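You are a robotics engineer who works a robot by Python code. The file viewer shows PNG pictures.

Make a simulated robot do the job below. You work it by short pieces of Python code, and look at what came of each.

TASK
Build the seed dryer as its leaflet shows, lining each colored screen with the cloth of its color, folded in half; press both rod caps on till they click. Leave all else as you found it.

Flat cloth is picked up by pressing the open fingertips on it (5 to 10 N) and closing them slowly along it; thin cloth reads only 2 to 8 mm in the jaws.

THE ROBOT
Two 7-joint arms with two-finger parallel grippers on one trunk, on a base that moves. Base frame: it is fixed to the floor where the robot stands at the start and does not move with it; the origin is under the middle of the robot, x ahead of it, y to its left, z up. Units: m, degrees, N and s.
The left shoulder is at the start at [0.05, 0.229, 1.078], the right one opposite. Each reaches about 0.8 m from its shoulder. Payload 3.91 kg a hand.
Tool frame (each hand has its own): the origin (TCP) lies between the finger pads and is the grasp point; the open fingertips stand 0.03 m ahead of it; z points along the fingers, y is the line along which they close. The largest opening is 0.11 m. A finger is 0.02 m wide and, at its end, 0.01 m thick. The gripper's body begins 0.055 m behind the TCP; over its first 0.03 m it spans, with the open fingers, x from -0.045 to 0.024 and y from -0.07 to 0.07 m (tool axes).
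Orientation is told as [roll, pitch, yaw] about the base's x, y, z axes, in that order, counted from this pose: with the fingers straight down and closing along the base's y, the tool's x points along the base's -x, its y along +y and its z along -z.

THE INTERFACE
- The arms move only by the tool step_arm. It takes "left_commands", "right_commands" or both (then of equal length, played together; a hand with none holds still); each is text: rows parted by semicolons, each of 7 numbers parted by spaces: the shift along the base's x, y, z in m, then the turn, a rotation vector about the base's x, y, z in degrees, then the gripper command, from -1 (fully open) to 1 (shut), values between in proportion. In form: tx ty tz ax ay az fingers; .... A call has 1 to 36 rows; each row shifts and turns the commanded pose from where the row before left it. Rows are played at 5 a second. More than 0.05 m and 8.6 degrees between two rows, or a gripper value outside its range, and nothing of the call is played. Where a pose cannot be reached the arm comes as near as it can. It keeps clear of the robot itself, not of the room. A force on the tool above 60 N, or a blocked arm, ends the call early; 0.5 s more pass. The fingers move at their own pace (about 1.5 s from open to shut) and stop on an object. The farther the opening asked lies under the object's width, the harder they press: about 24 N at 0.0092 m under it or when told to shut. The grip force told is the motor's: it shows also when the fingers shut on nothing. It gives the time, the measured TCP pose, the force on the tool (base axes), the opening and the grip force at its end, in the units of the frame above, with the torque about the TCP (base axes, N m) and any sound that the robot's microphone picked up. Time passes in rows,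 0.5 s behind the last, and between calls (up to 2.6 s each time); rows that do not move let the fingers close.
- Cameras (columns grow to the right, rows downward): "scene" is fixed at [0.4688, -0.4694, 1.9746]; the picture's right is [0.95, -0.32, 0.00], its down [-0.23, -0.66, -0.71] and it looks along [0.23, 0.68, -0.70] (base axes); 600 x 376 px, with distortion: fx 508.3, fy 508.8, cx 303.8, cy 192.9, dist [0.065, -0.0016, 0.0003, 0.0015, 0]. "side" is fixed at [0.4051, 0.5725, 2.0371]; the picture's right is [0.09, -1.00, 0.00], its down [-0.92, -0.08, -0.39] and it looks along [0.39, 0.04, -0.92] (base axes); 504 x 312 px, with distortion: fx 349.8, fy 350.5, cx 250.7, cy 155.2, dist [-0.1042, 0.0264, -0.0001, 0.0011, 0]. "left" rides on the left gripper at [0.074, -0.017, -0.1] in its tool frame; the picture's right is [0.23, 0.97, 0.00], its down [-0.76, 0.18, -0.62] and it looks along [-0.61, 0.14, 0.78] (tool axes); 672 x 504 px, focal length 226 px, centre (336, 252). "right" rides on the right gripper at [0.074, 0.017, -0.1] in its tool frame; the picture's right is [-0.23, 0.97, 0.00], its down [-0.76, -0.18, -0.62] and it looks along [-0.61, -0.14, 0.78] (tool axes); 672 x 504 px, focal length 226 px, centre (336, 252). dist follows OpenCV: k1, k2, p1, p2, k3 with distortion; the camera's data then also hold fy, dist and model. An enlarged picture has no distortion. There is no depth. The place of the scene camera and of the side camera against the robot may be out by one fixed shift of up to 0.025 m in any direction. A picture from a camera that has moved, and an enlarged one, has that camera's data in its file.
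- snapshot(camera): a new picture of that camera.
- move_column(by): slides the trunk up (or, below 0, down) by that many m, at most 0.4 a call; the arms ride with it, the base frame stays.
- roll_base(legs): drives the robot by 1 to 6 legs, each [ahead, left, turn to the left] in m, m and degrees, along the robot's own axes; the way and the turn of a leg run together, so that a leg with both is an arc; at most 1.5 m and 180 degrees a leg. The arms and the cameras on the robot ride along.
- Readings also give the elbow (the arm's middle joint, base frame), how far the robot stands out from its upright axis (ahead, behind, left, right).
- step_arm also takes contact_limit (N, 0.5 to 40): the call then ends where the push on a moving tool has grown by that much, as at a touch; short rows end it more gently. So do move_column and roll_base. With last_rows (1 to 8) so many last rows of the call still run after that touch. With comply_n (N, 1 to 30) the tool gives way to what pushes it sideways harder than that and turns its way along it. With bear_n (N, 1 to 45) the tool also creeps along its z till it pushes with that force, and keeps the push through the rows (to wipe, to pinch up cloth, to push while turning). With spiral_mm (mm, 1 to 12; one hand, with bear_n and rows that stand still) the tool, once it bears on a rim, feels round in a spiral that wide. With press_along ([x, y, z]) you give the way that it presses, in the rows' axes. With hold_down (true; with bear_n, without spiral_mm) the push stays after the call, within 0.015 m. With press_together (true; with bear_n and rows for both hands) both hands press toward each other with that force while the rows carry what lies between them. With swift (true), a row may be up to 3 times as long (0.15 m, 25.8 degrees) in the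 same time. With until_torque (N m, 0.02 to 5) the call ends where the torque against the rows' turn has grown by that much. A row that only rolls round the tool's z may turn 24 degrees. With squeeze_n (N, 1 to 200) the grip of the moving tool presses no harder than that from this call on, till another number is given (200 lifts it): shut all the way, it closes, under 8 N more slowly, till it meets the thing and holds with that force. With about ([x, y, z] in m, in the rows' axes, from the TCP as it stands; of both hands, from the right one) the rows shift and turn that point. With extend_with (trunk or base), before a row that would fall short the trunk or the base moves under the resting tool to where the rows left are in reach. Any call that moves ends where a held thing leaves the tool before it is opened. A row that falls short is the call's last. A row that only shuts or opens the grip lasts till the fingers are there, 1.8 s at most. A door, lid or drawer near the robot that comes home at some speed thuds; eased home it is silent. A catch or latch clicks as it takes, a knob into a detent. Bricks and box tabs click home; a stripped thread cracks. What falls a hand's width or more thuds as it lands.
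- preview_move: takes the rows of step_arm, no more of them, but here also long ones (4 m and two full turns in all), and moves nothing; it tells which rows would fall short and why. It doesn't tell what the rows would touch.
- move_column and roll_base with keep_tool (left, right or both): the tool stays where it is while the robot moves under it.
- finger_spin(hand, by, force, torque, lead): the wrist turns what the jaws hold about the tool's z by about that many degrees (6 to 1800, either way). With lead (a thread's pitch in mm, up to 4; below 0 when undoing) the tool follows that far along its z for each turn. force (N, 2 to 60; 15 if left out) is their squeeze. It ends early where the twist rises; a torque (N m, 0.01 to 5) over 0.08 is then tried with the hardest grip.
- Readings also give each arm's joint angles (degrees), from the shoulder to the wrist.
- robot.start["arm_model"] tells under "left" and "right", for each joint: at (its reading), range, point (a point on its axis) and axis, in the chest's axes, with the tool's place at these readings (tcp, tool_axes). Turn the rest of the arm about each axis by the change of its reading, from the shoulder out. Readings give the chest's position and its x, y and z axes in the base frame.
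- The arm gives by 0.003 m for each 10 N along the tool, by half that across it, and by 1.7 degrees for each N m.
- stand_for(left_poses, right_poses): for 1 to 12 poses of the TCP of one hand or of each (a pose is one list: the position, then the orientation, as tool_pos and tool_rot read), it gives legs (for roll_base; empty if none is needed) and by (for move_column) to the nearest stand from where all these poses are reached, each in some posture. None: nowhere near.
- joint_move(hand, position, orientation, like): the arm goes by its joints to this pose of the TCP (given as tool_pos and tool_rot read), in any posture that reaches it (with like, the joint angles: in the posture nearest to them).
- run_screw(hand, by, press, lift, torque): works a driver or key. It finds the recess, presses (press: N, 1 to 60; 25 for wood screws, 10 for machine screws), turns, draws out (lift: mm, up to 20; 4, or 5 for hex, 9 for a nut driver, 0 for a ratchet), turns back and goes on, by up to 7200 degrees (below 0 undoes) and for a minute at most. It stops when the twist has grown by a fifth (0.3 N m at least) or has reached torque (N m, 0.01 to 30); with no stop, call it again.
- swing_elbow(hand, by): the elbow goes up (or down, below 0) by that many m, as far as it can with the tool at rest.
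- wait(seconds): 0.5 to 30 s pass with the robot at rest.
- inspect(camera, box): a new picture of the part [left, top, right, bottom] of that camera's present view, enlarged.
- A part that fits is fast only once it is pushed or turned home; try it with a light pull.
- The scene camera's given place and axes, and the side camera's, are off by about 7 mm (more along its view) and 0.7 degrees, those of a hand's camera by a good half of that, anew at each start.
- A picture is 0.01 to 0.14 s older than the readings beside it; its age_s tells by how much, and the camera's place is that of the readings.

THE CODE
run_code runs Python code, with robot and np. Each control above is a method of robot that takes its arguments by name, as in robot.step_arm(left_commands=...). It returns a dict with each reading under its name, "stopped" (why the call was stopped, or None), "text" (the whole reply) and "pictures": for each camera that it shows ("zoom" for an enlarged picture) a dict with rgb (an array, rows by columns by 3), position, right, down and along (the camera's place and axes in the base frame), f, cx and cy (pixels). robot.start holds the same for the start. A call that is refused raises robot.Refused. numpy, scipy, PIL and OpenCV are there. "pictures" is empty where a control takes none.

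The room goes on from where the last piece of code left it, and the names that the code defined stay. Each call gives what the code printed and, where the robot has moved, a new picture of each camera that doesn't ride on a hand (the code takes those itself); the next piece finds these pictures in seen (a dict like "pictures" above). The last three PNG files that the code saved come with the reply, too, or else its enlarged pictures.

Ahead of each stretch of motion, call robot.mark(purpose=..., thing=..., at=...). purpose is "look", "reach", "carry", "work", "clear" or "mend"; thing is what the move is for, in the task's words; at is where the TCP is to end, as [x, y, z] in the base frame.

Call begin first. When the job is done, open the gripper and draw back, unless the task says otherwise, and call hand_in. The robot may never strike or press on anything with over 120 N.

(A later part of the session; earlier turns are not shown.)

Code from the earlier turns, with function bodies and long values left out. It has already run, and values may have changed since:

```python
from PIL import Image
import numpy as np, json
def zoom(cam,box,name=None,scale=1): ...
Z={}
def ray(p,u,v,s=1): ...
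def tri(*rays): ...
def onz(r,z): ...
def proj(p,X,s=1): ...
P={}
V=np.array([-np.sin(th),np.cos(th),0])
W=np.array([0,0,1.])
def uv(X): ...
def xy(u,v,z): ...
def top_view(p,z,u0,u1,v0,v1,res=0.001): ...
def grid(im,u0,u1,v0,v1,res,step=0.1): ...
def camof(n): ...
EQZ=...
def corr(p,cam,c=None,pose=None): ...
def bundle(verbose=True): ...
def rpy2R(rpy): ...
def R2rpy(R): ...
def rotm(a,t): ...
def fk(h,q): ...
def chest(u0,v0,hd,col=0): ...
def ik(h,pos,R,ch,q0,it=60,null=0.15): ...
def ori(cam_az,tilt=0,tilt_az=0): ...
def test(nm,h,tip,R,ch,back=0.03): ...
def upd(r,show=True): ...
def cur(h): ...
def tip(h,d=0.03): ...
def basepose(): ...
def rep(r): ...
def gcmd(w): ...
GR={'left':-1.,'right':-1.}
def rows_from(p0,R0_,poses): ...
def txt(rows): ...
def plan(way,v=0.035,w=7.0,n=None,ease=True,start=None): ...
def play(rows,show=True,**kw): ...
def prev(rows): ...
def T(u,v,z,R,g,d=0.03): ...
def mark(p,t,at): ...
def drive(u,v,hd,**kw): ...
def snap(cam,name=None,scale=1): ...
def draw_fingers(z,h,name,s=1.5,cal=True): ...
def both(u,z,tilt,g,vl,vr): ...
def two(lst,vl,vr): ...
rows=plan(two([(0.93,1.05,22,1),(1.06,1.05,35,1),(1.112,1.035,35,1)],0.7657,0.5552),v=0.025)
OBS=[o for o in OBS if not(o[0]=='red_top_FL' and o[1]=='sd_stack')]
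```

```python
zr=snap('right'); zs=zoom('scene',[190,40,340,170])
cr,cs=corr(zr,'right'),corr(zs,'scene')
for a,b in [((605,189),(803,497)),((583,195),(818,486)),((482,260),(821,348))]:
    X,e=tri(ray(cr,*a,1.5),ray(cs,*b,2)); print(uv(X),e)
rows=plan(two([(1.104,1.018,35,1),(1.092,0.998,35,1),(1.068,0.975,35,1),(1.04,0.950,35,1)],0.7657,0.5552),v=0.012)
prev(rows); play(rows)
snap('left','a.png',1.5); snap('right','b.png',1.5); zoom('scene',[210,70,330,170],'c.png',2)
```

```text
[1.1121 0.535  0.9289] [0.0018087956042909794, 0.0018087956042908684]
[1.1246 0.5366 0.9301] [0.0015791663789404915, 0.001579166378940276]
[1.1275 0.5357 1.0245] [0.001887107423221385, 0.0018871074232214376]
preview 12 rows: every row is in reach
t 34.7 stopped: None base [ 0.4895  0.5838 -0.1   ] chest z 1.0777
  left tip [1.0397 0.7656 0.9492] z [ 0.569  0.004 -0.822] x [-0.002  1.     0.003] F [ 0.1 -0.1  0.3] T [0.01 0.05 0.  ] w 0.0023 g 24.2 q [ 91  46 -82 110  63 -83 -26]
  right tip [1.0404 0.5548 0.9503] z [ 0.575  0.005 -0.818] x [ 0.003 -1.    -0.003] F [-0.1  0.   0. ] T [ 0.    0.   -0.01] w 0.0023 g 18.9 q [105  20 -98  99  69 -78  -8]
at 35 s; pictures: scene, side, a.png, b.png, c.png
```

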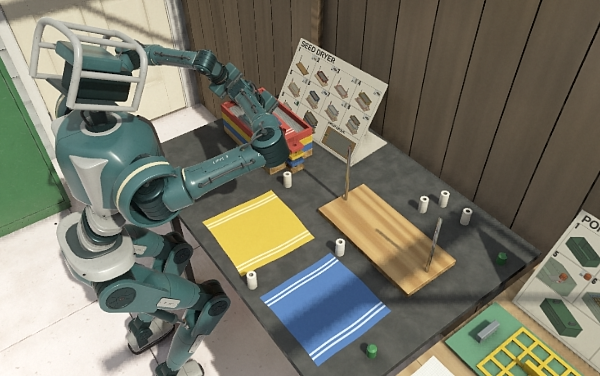

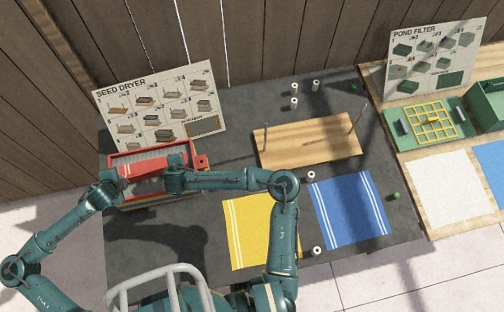

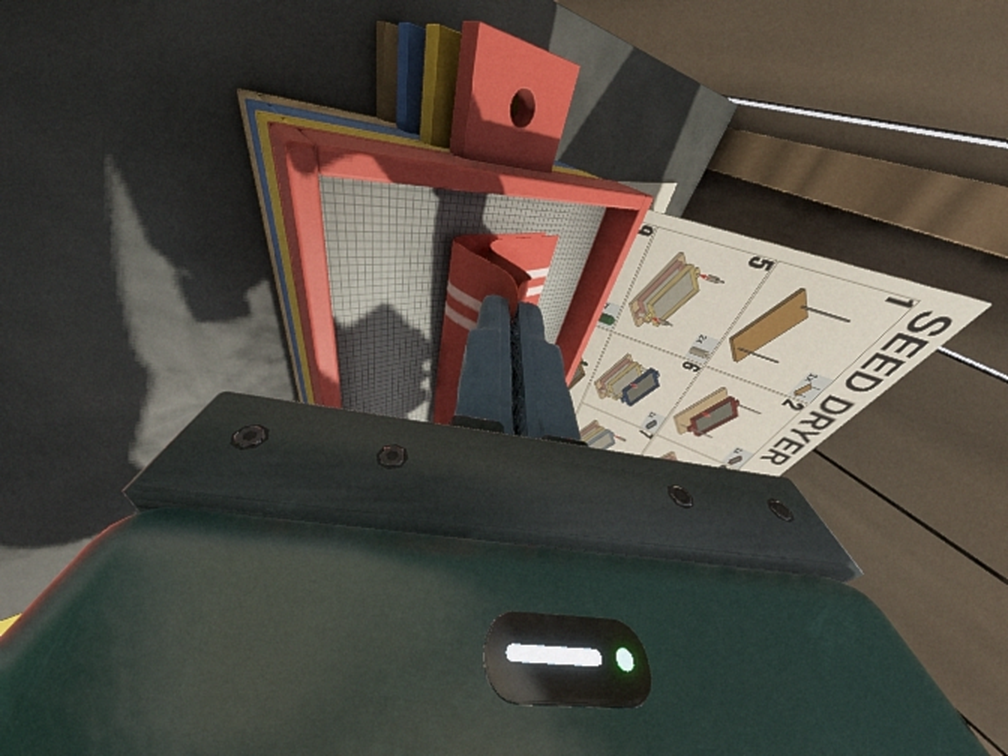

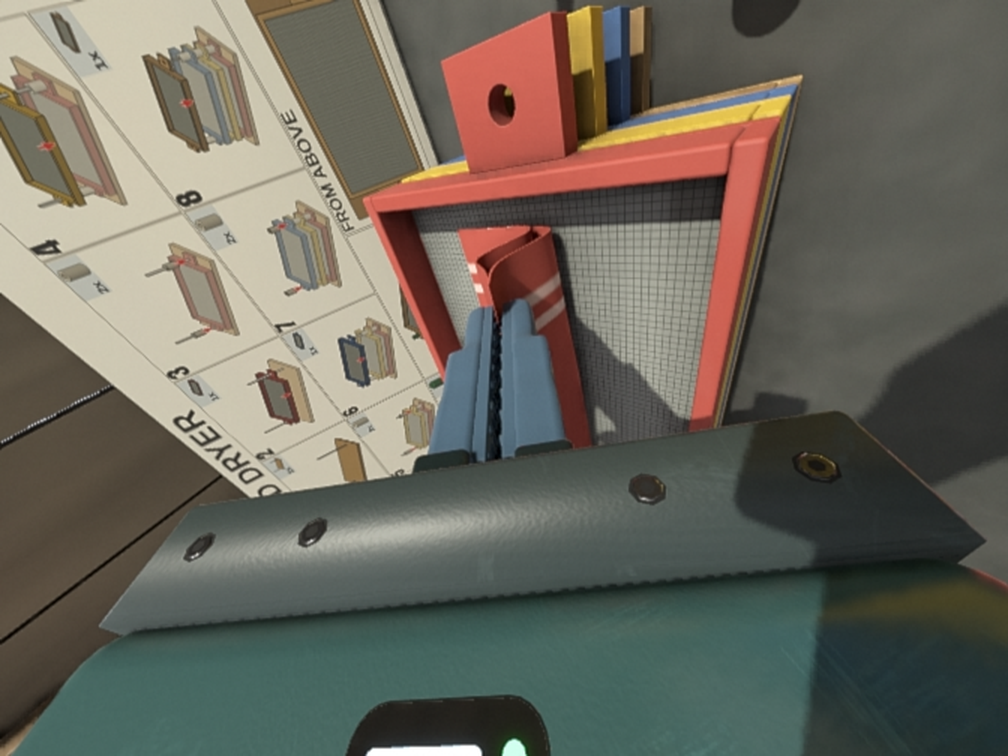

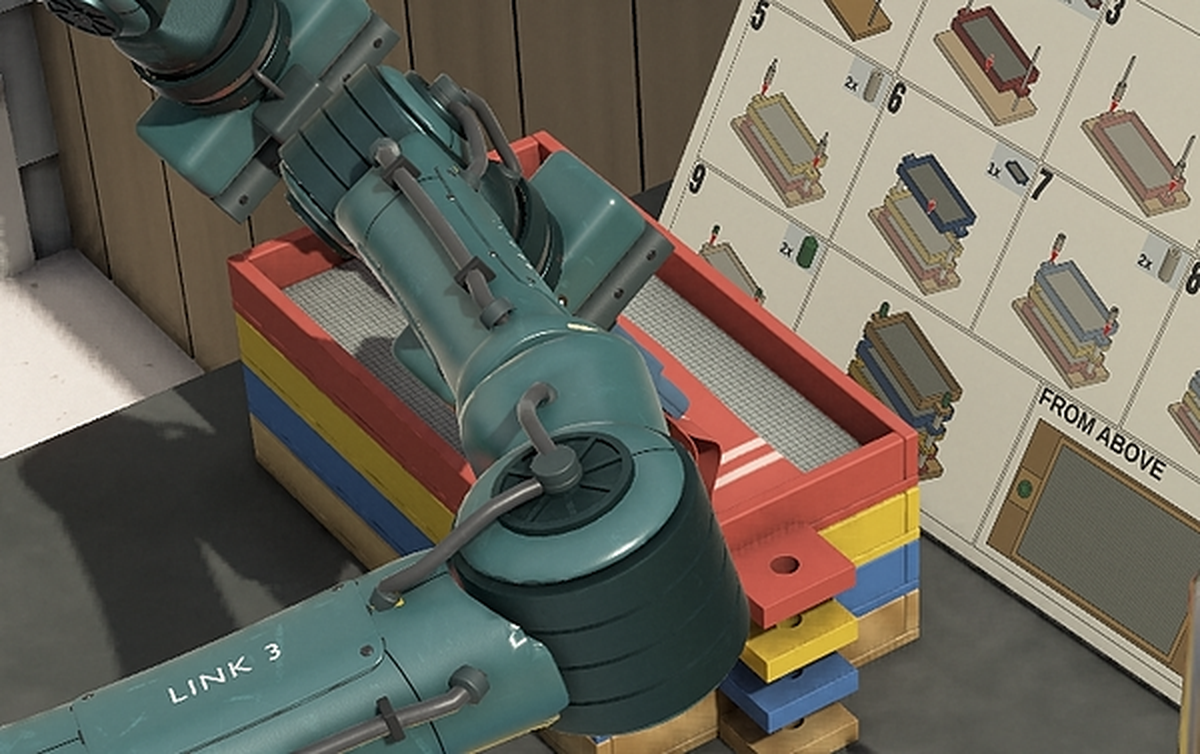

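```python
zl=zoom('left',[280,130,400,220],'a.png',1.5); zr=zoom('right',[280,130,400,220],'b.png',1.5)
zs=zoom('side',[100,135,205,205],'c.png',2)
fl,fr=corr(snap('left'),'left'),corr(snap('right'),'right')
for z in (0.901,0.905,0.909):
    print(z,uv(onz(ray(fl,556,235,1.5),z)),uv(onz(ray(fr,459,230,1.5),z)))
print('inner corner at mesh', [uv(onz(ray(fr,412,210,1.5),z)) for z in (0.897,0.90,0.903)])
```

```text
0.901 [1.102  0.7866 0.901 ] [1.1015 0.5357 0.901 ]
0.905 [1.0978 0.788  0.905 ] [1.0975 0.5344 0.905 ]
0.909 [1.0937 0.7893 0.909 ] [1.0934 0.5331 0.909 ]
inner corner at mesh [array([1.1394, 0.524 , 0.897 ]), array([1.1357, 0.5233, 0.9   ]), array([1.132 , 0.5225, 0.903 ])]
at 35 s; pictures: a.png, b.png, c.png
```

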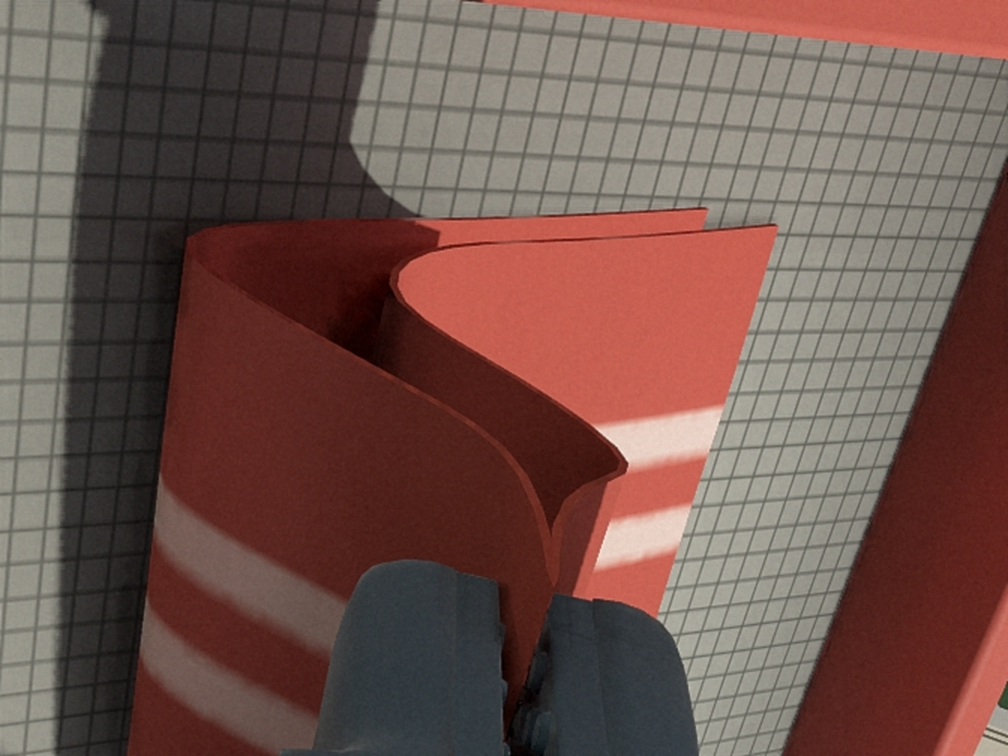

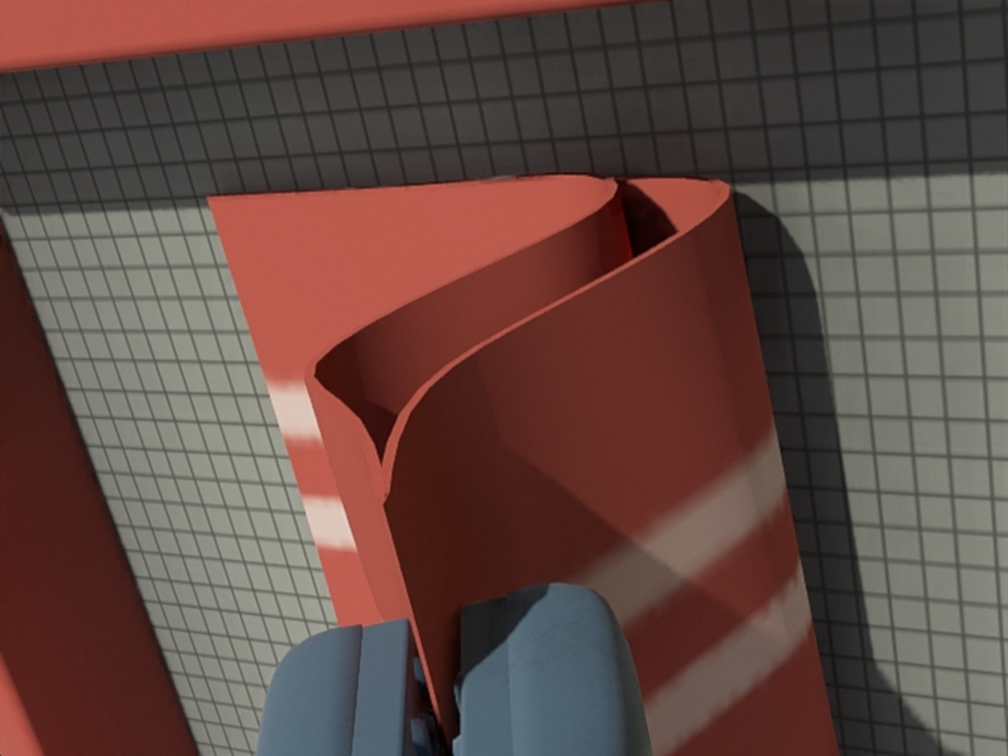

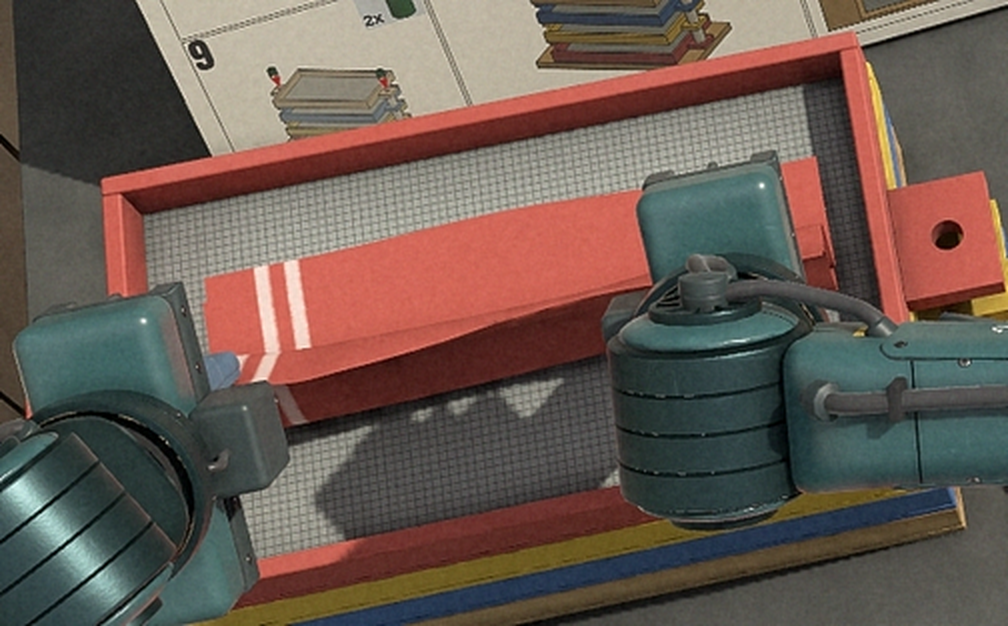

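```python
mark('mend','red cloth',xy(1.0,0.7657,0.945))
rows=plan(two([(1.085,0.995,35,1),(1.117,1.018,35,1)],0.7657,0.5552),v=0.018)
hold=np.tile(np.r_[np.zeros(6),1],(2,1))
play({h:np.vstack([rows[h],hold]) for h in rows},show=False)
mark('carry','red cloth',xy(1.0,0.7657,0.945))
rows=plan(two([(1.116,1.003,35,1),(1.104,0.988,35,1),(1.08,0.968,35,1),(1.05,0.945,35,1),(1.022,0.926,35,1)],0.7657,0.5552),v=0.013)
play(rows)
zl=zoom('left',[240,110,420,245],'a.png',1.5); zr=zoom('right',[250,110,430,245],'b.png',1.5)
zs=zoom('side',[100,135,205,205],'c.png',2)
```

```text
t 40.0 stopped: None base [ 0.4895  0.5838 -0.1   ] chest z 1.0772
  left tip [1.0222 0.7652 0.9254] z [ 0.568  0.003 -0.823] x [-0.     1.     0.003] F [-0.   0.3  0.3] T [-0.04  0.04 -0.03] w 0.0023 g 24.4 q [ 89  48 -83 115  60 -82 -23]
  right tip [1.0221 0.5549 0.9258] z [ 0.571 -0.006 -0.821] x [-0.005 -1.     0.003] F [-0.3  0.5 -0.5] T [-0.05 -0.04 -0.05] w 0.0023 g 19.1 q [ 104   20 -100  103   66  -78   -3]
at 40 s; pictures: scene, side, a.png, b.png, c.png
```

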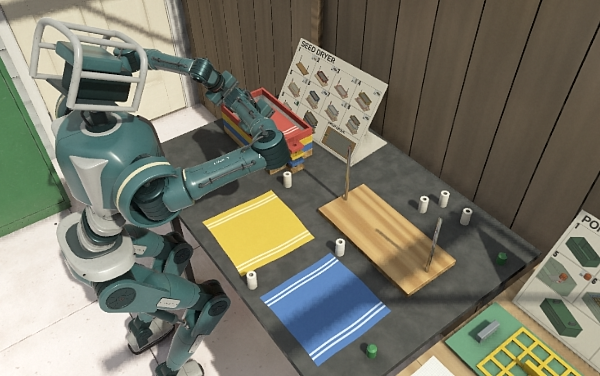

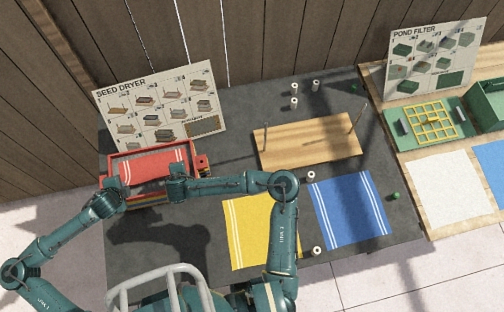

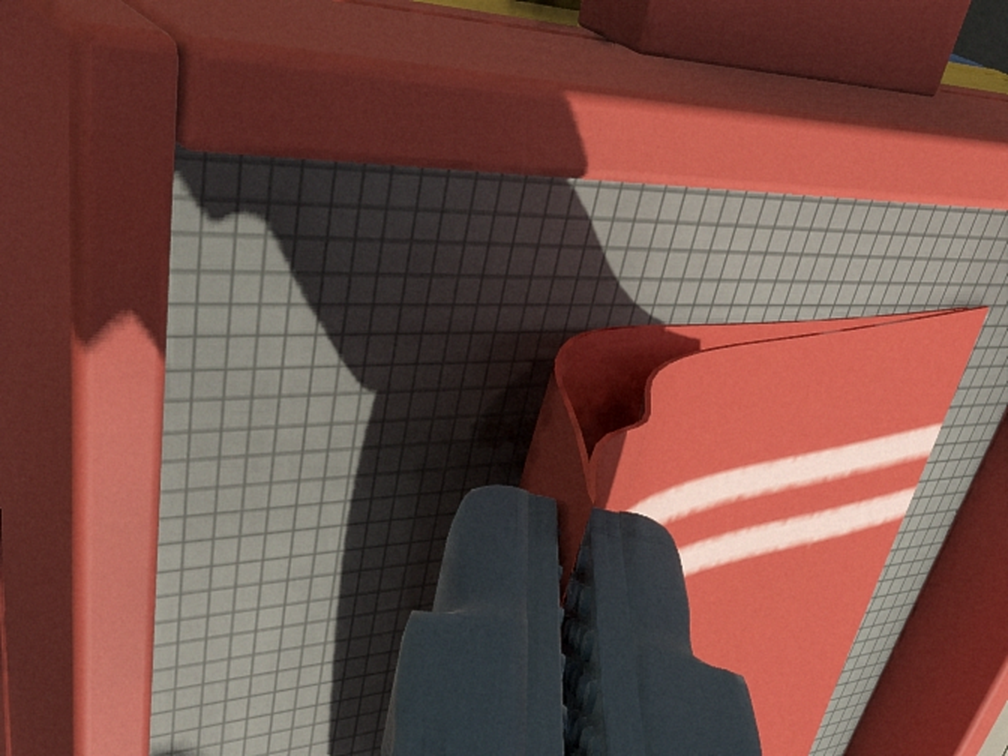

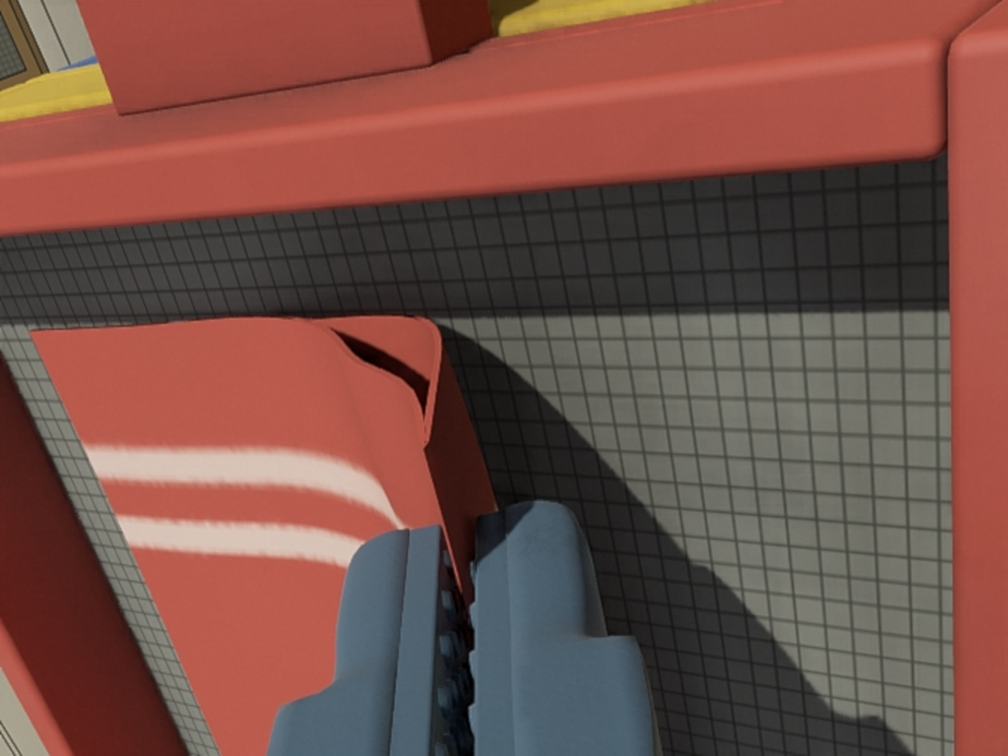

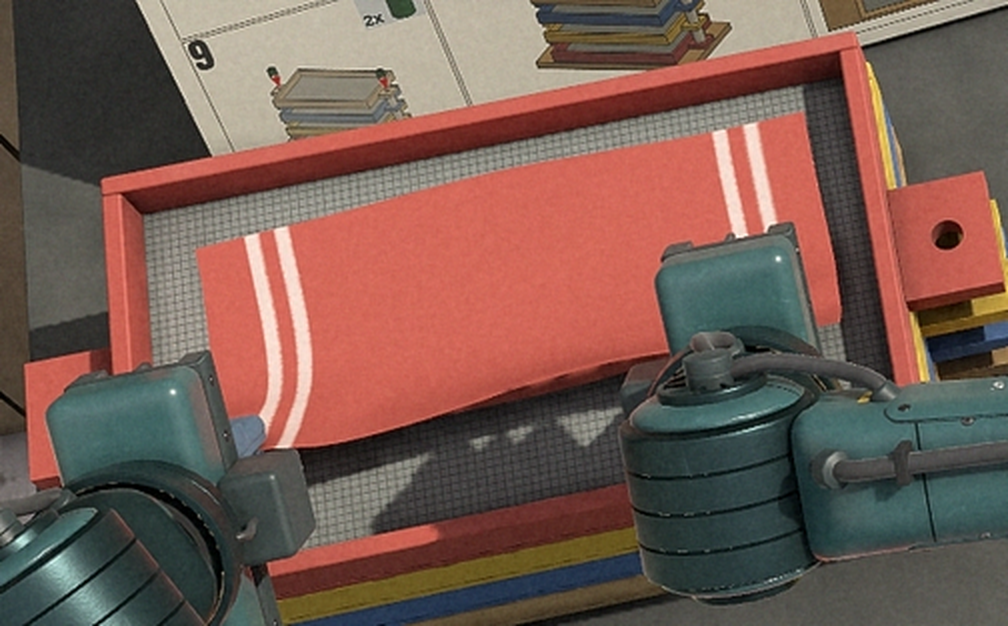

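```python
vl,vr=0.7657,0.5552
rows=plan(two([(1.012,0.919,35,1)],vl,vr),n=2)
go=gcmd(0.014)
rows={h:np.vstack([rows[h],np.r_[np.zeros(6),go]]) for h in rows}
play(rows)
mark('clear','red cloth',xy(0.97,vl,1.0))
gs=gcmd(0.024)
w=two([(0.995,0.944,35,go),(0.975,0.975,35,gs)],vl,vr)
w['left']+= [T(0.985,0.80,0.975,ori(30,35),gs),T(0.994,0.8102,0.950,ori(0,35),gs)]
w['right']+=[T(0.985,0.523,0.975,ori(-30,35),gs),T(0.994,0.5130,0.950,ori(0,35),gs)]
rows=plan(w,v=0.016,w=7.5)
prev(rows)
first={h:rows[h][:5] for h in rows}; rest={h:rows[h][5:] for h in rows}
play(rows)
Z['l5']=snap('left','a.png',1.5); Z['r6']=snap('right','b.png',1.5)
zs=zoom('side',[100,135,205,205],'c.png',2)
```

```text
t 40.8 stopped: None base [ 0.4895  0.5838 -0.1   ] chest z 1.0772
  left tip [1.0116 0.7664 0.9191] z [ 0.576 -0.003 -0.817] x [-0.002  1.    -0.005] F [-0.4  0.1  0. ] T [-0.02 -0.05 -0.02] w 0.0141 g 0.1 q [ 88  50 -83 118  58 -82 -21]
  right tip [1.0118 0.5549 0.9191] z [ 0.571  0.001 -0.821] x [ 0.003 -1.     0.002] F [ 0.2 -0.1 -0.4] T [0.01 0.01 0.  ] w 0.0141 g 0.1 q [ 103   21 -101  106   65  -79   -1]
preview 19 rows: every row is in reach
t 45.1 stopped: None base [ 0.4895  0.5838 -0.1   ] chest z 1.0768
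  left tip [0.9941 0.8099 0.9502] z [ 0.571  0.004 -0.821] x [ 0.821 -0.004  0.571] F [0.  0.1 0.2] T [-0.02  0.02 -0.01] w 0.0251 g 0.2 q [  99   58  -89  121   67  -79 -115]
  right tip [0.9945 0.5134 0.9497] z [ 0.571  0.004 -0.821] x [0.821 0.001 0.571] F [-0.1 -0.1 -0.1] T [ 0.02 -0.02  0.  ] w 0.022 g 0.0 q [ 114   28 -107  113   72  -74  -91]
at 45 s; pictures: scene, side, a.png, b.png, c.png
```

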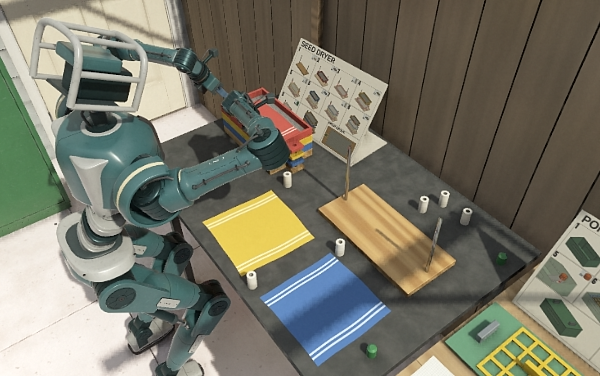

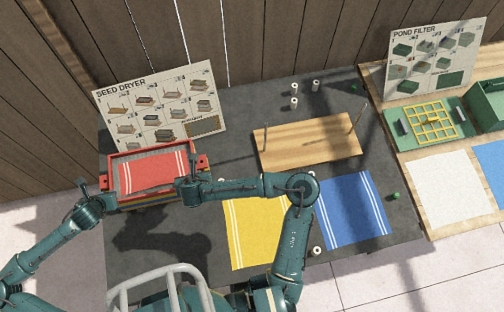

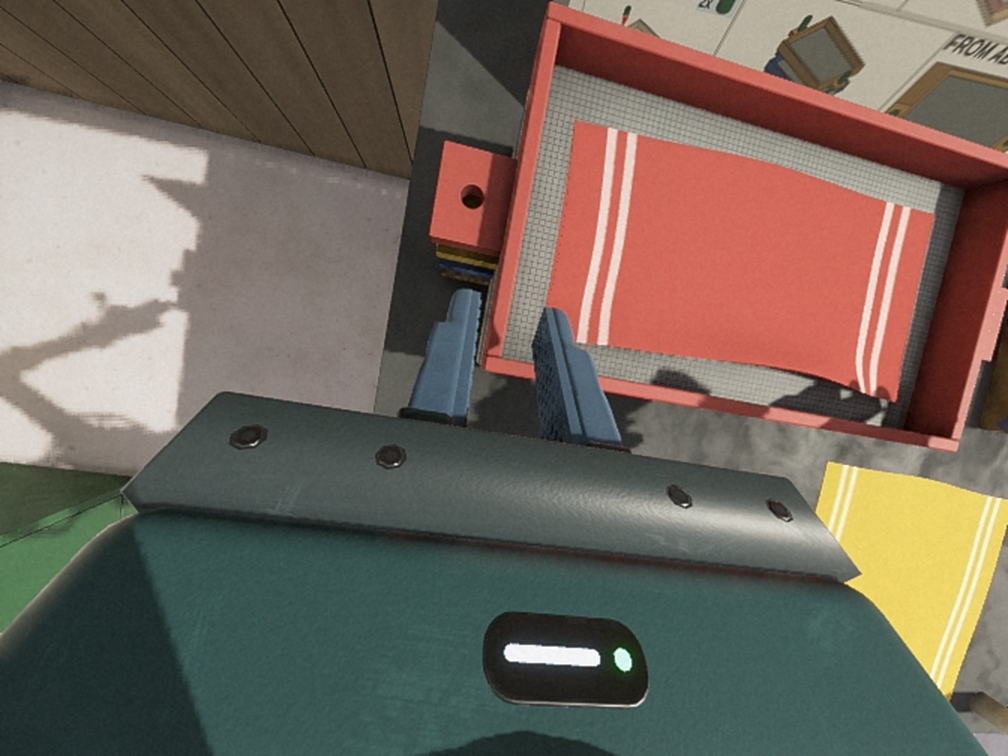

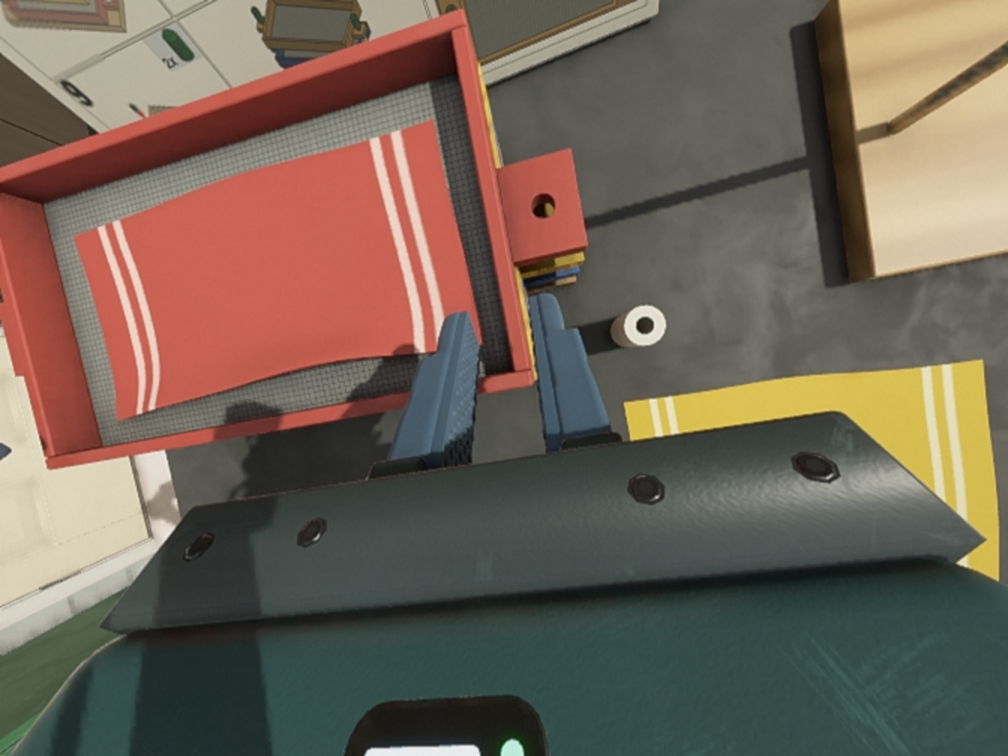

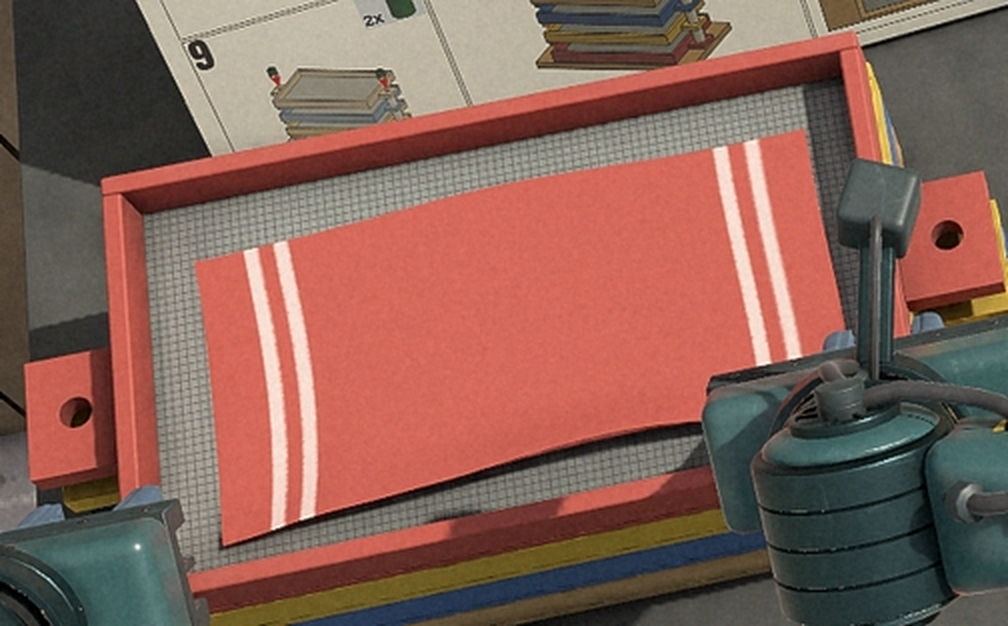

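```python
for k,u,w in [('red_top_FL',484,368),('red_top_BL',549,2),('holeL',472,196),('red_top_FR',957,450)]: OBS.append((k,'l5','left',u,w,1.5,'lP5'))
for k,u,w in [('red_top_FR',534,384),('red_top_BR',463,10),('holeR',543,206),('red_top_FL',47,467),('sp1',645,325),('rodL_bot',893,127),('base_FL',875,277),('y_BL',624,402),('y_BR',983,360)]: OBS.append((k,'r6','right',u,w,1.5,'rP5'))
Q=bundle()
for k in ['red_top_FL','red_top_BL','red_top_BR','red_top_FR','holeL','holeR','stack_bot_FR','rodL_top','rodR_top']: print(k,uv(P[k]))
Z['lf2']=zoom('left',[270,110,400,260]); draw_fingers(Z['lf2'],'left','a.png')
Z['rf2']=zoom('right',[270,110,400,260]); draw_fingers(Z['rf2'],'right','b.png')
zoom('scene',[215,85,320,160],'c.png',2)
```

```text
scene [-0.4608 -0.2035  0.2566] [-0.0017  0.0062  0.0104]
side [ 0.2639 -0.175  -0.152 ] [-0.0048 -0.0028  0.0134]
left [-0.1445 -0.3815  0.3944] [-0.0011  0.0034  0.0011]
right [ 0.3062 -0.023   0.2182] [-0.0003  0.0032  0.0084]
lP0 [-0.0139  0.0236  0.0064] [-0.0001  0.0003 -0.0003]
lP1 [ 0.0728  0.1463 -0.2769] [-0.0005 -0.0003 -0.0001]
lP2 [-0.0444  0.0876 -0.0197] [-0.0014 -0.0007  0.0005]
lP4 [-0.056   0.0526 -0.0182] [ 0.0012  0.0003 -0.0004]
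lP5 [-0.2836  0.1154 -0.2175] [-0.0015 -0.0009  0.0001]
rP0 [-0.0322  0.0969 -0.0449] [ 0.0022 -0.0005  0.0003]
rP1 [ 0.007   0.0654 -0.0455] [-0.0004  0.0009 -0.0002]
rP2 [ 0.0031 -0.0292 -0.0632] [-0.0009  0.0007 -0.0009]
rP4 [0.1127 0.0717 0.0463] [0.0011 0.0002 0.0004]
rP5 [ 0.0003 -0.2689 -0.0417] [0.0012 0.0002 0.0003]
res red_top_BL sc_stack [ 1.3 -0.2]
res red_top_FR sc_stack [-1.2  0.7]
res base_FL sd_base [ 1.4 -0.5]
res y_BL sc_cl [0.5 1.2]
red_top_FL [0.9678 0.8135 0.924 ]
red_top_BL [1.1466 0.8131 0.9241]
red_top_BR [1.1453 0.5083 0.9241]
red_top_FR [0.9667 0.5079 0.9239]
holeL [1.0568 0.835  0.9076]
holeR [1.0557 0.4868 0.9073]
stack_bot_FR [0.9669 0.5076 0.8054]
rodL_top [1.0845 0.2492 1.0453]
rodR_top [ 1.0829 -0.0989  1.0453]
at 45 s; pictures: a.png, b.png, c.png
```

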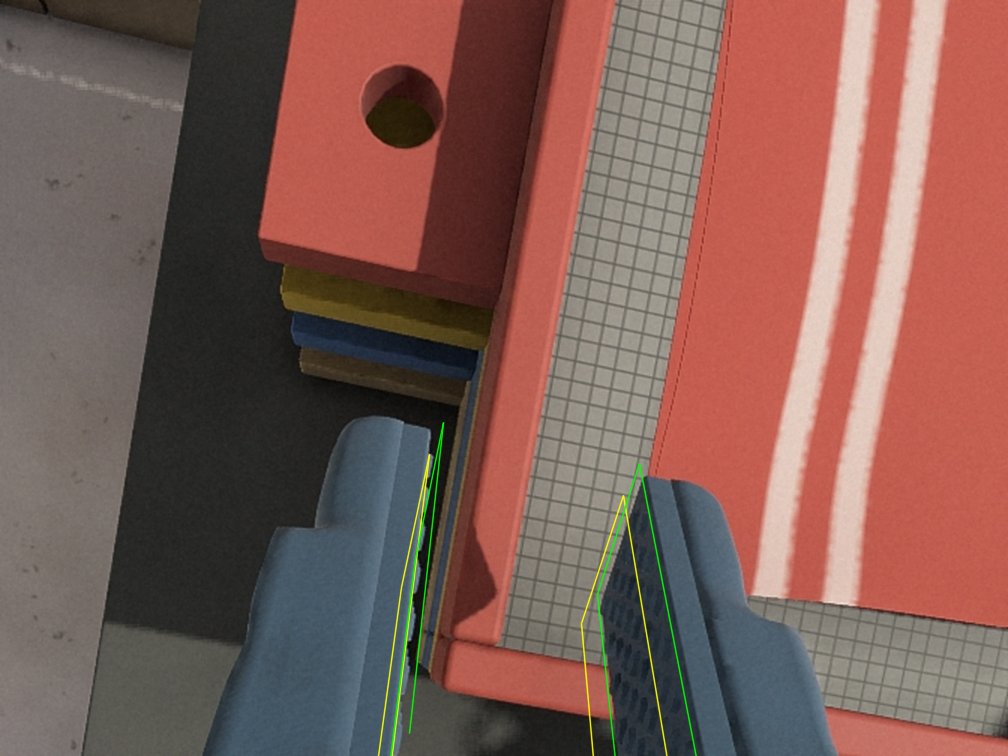

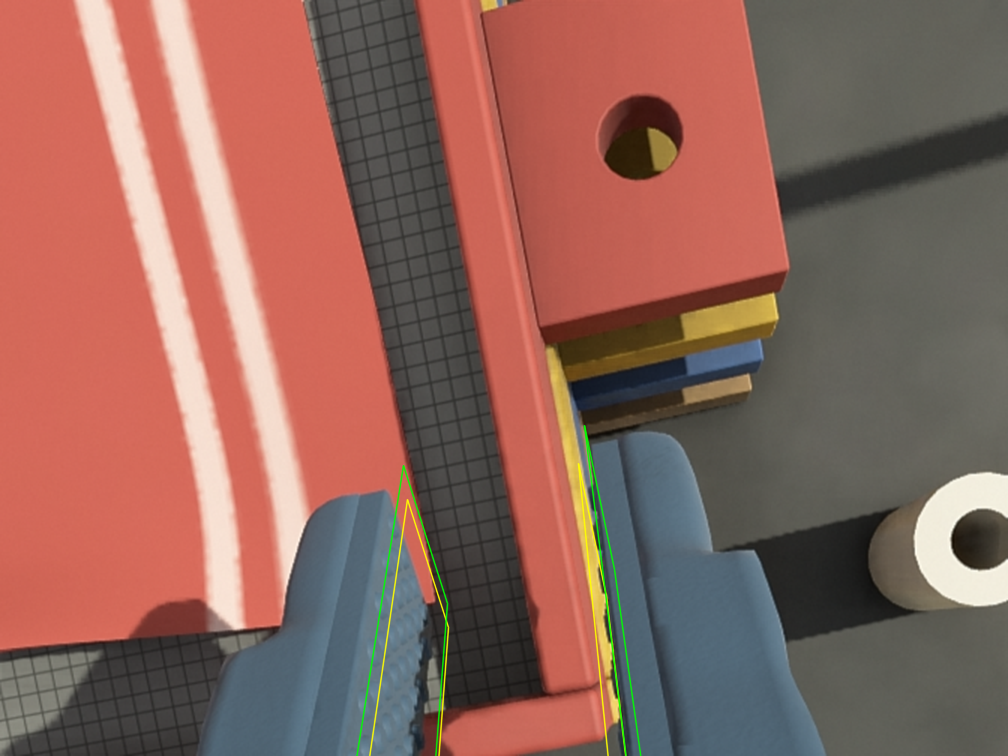

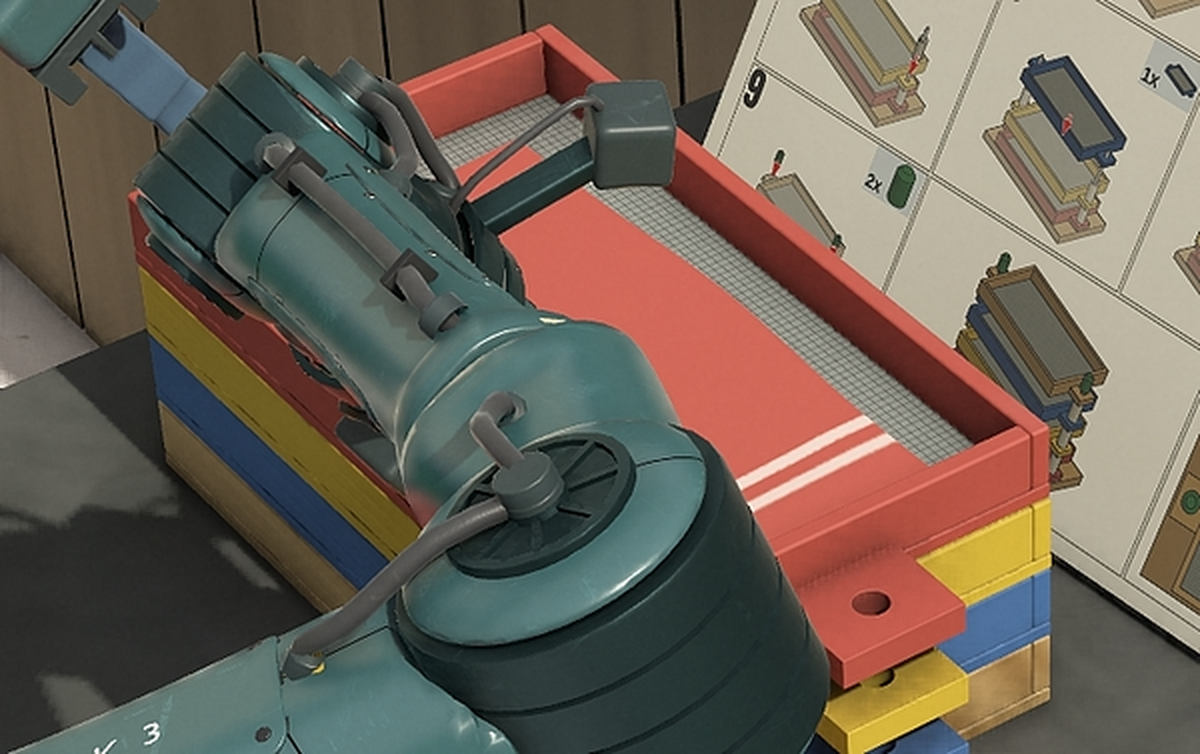

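```python
o_,d_=ray(corr(Z['l2'],'left'),80,500,1.5); t=(0.584-o_@V)/(d_@V); print('pelvis front',uv(o_+t*d_))
mark('reach','red screen',xy(0.994,0.8097,0.934))
g1=gcmd(0.016)
rows=plan({'left':[T(1.004,0.8097,0.930,ori(0,35),g1),T(1.0125,0.8097,0.909,ori(0,35),g1)],'right':[T(1.003,0.5117,0.930,ori(0,35),g1),T(1.0105,0.5117,0.909,ori(0,35),g1)]},n=5)
r=play(rows,contact_limit=5)
Z['lg']=zoom('left',[270,110,400,260],'a.png',1.5); Z['rg']=zoom('right',[270,110,400,260],'b.png',1.5)
```

```text
pelvis front [0.5587 0.584  0.8334]
t 47.5 stopped: None base [ 0.4895  0.5838 -0.1   ] chest z 1.0768
  left tip [1.0124 0.8095 0.9088] z [ 0.576 -0.001 -0.817] x [ 0.817 -0.001  0.576] F [-0.4  0.1  0.2] T [-0.02 -0.03 -0.02] w 0.0152 g 0.1 q [  93   57  -92  118   61  -74 -115]
  right tip [1.0104 0.5119 0.9094] z [ 0.576 -0.003 -0.817] x [ 0.817 -0.004  0.576] F [-0.3 -0.1 -0.2] T [ 0.01 -0.04  0.01] w 0.0152 g 0.1 q [ 110   27 -110  111   66  -71  -89]
at 48 s; pictures: scene, side, a.png, b.png
```

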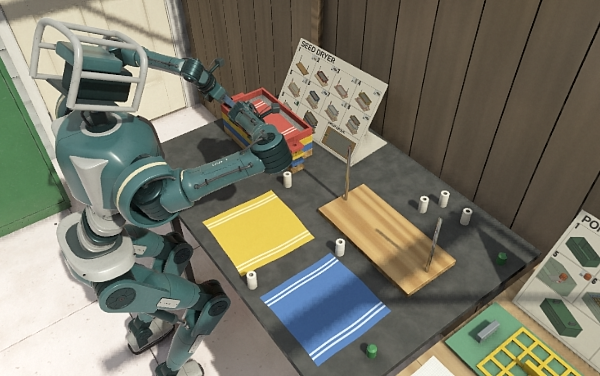

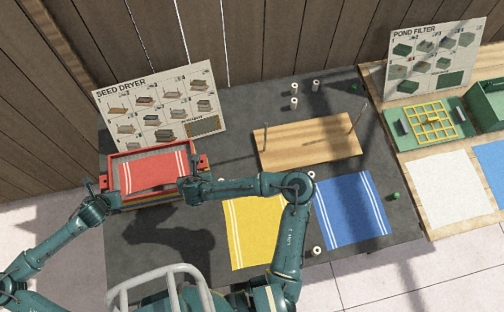

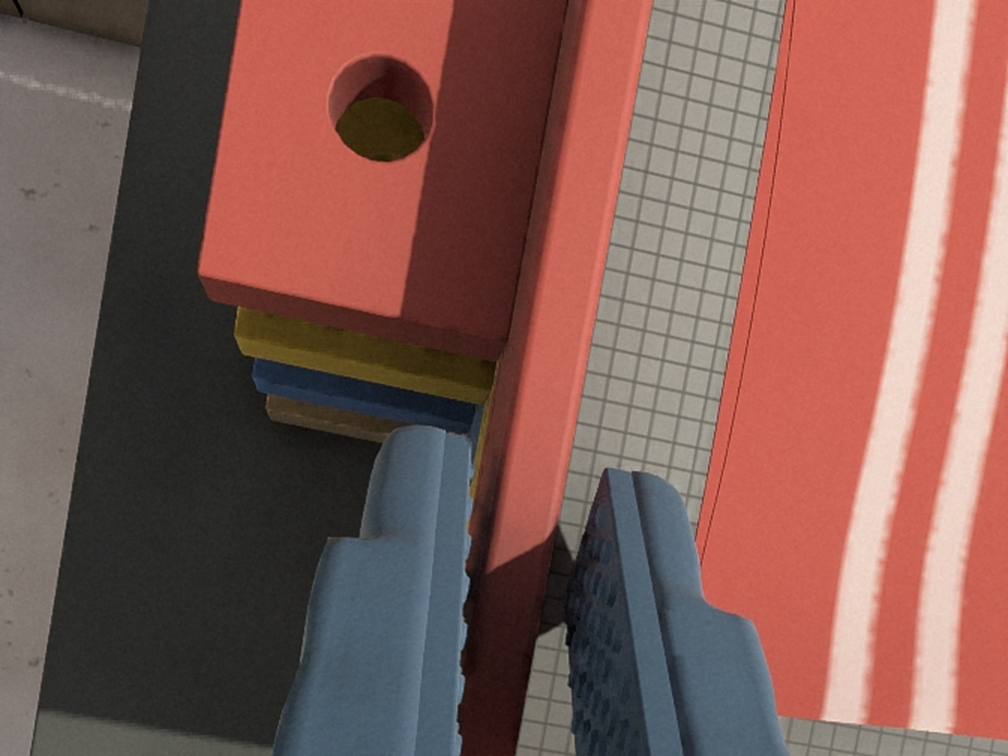

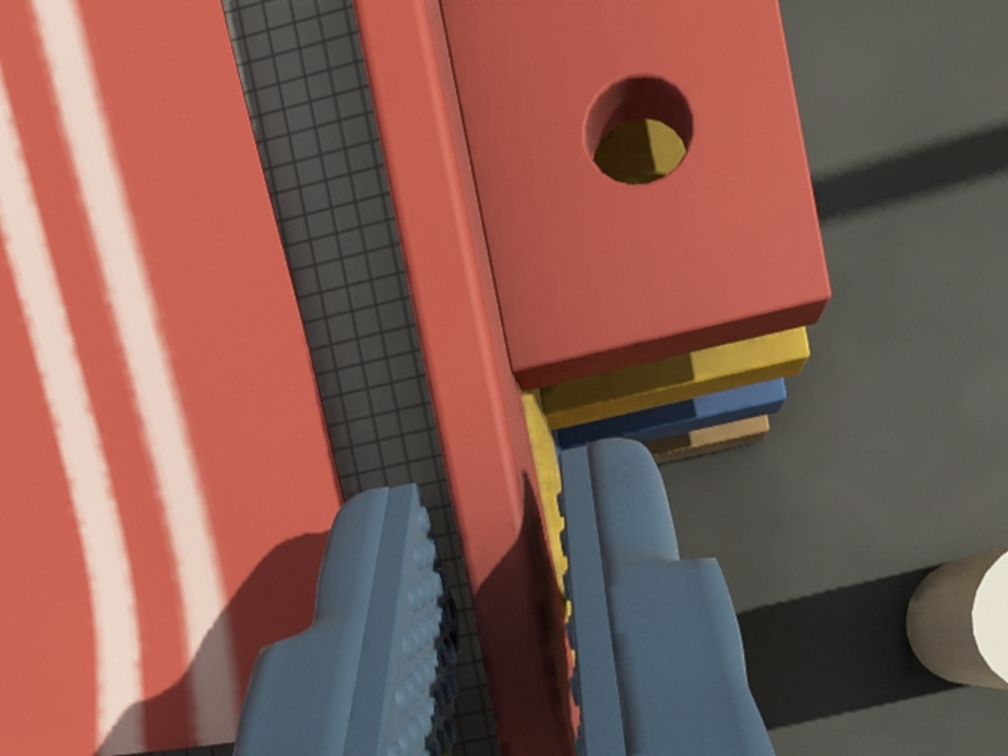

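```python
def still(g,n=1): return np.tile(np.r_[np.zeros(6),g],(n,1))
mark('carry','red screen',xy(1.022,0.224,0.865))
play({'left':still(1,2),'right':still(1,2)})
Z['lg']=zoom('left',[270,60,400,260]); Z['rg']=zoom('right',[270,60,400,260])
def rigid(shift=(0,0,0),yaw=0,pitch=0,about=None,g=None,hands=('left','right'),base=None):
    ps={h:(base or {}).get(h) or cur(h) for h in hands}
    c=about if about is not None else np.mean([ps[h][0] for h in hands],axis=0)
    R=rotm(W,np.radians(yaw))@rotm(V,np.radians(pitch))
    return {h:(c+R@(ps[h][0]-c)+xy(*shift),R@ps[h][1],GR[h] if g is None else g) for h in hands}
def ways(*ws): return {h:[w[h] for w in ws] for h in ws[0]}
rows=plan(ways(rigid((0,0,0.04)),rigid((-0.01,-0.04,0.175))),v=0.025)
prev(rows); play(rows)
Z['lg2']=zoom('left',[270,60,400,260]); Z['rg2']=zoom('right',[270,60,400,260])
Image.fromarray(np.hstack([Z['lg']['rgb'],Z['lg2']['rgb']])).save('a.png'); Image.fromarray(np.hstack([Z['rg']['rgb'],Z['rg2']['rgb']])).save('b.png')
zoom('scene',[190,30,350,180],'c.png',2)
```

```text
t 48.8 stopped: None base [ 0.4895  0.5838 -0.1   ] chest z 1.0768
  left tip [1.0129 0.8101 0.909 ] z [ 0.576  0.    -0.817] x [0.817 0.    0.576] F [0.9 2.1 1. ] T [-0.05  0.05  0.06] w 0.0076 g 24.1 q [  93   57  -92  118   61  -74 -114]
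  right tip [1.0103 0.5119 0.9096] z [ 0.576 -0.001 -0.817] x [ 0.817 -0.001  0.576] F [-1.2 -1.4  0.1] T [ 0.04 -0.11  0.13] w 0.0076 g 23.9 q [ 110   27 -110  111   66  -71  -89]
preview 10 rows: every row is in reach
t 51.2 stopped: None base [ 0.4895  0.5838 -0.1   ] chest z 1.0773
  left tip [1.0027 0.7695 1.0833] z [ 0.574 -0.002 -0.819] x [0.819 0.    0.574] F [ 0.   2.  -0.5] T [-0.04  0.1   0.  ] w 0.0076 g 24.0 q [ 112   46  -81  109   81  -92 -119]
  right tip [1.0002 0.4709 1.0837] z [ 0.575 -0.003 -0.818] x [0.818 0.    0.575] F [-0.6 -1.8 -1.2] T [-0.06 -0.03  0.03] w 0.0076 g 24.4 q [ 125   34  -98  106   88  -83 -108]
at 51 s; pictures: scene, side, a.png, b.png, c.png
```

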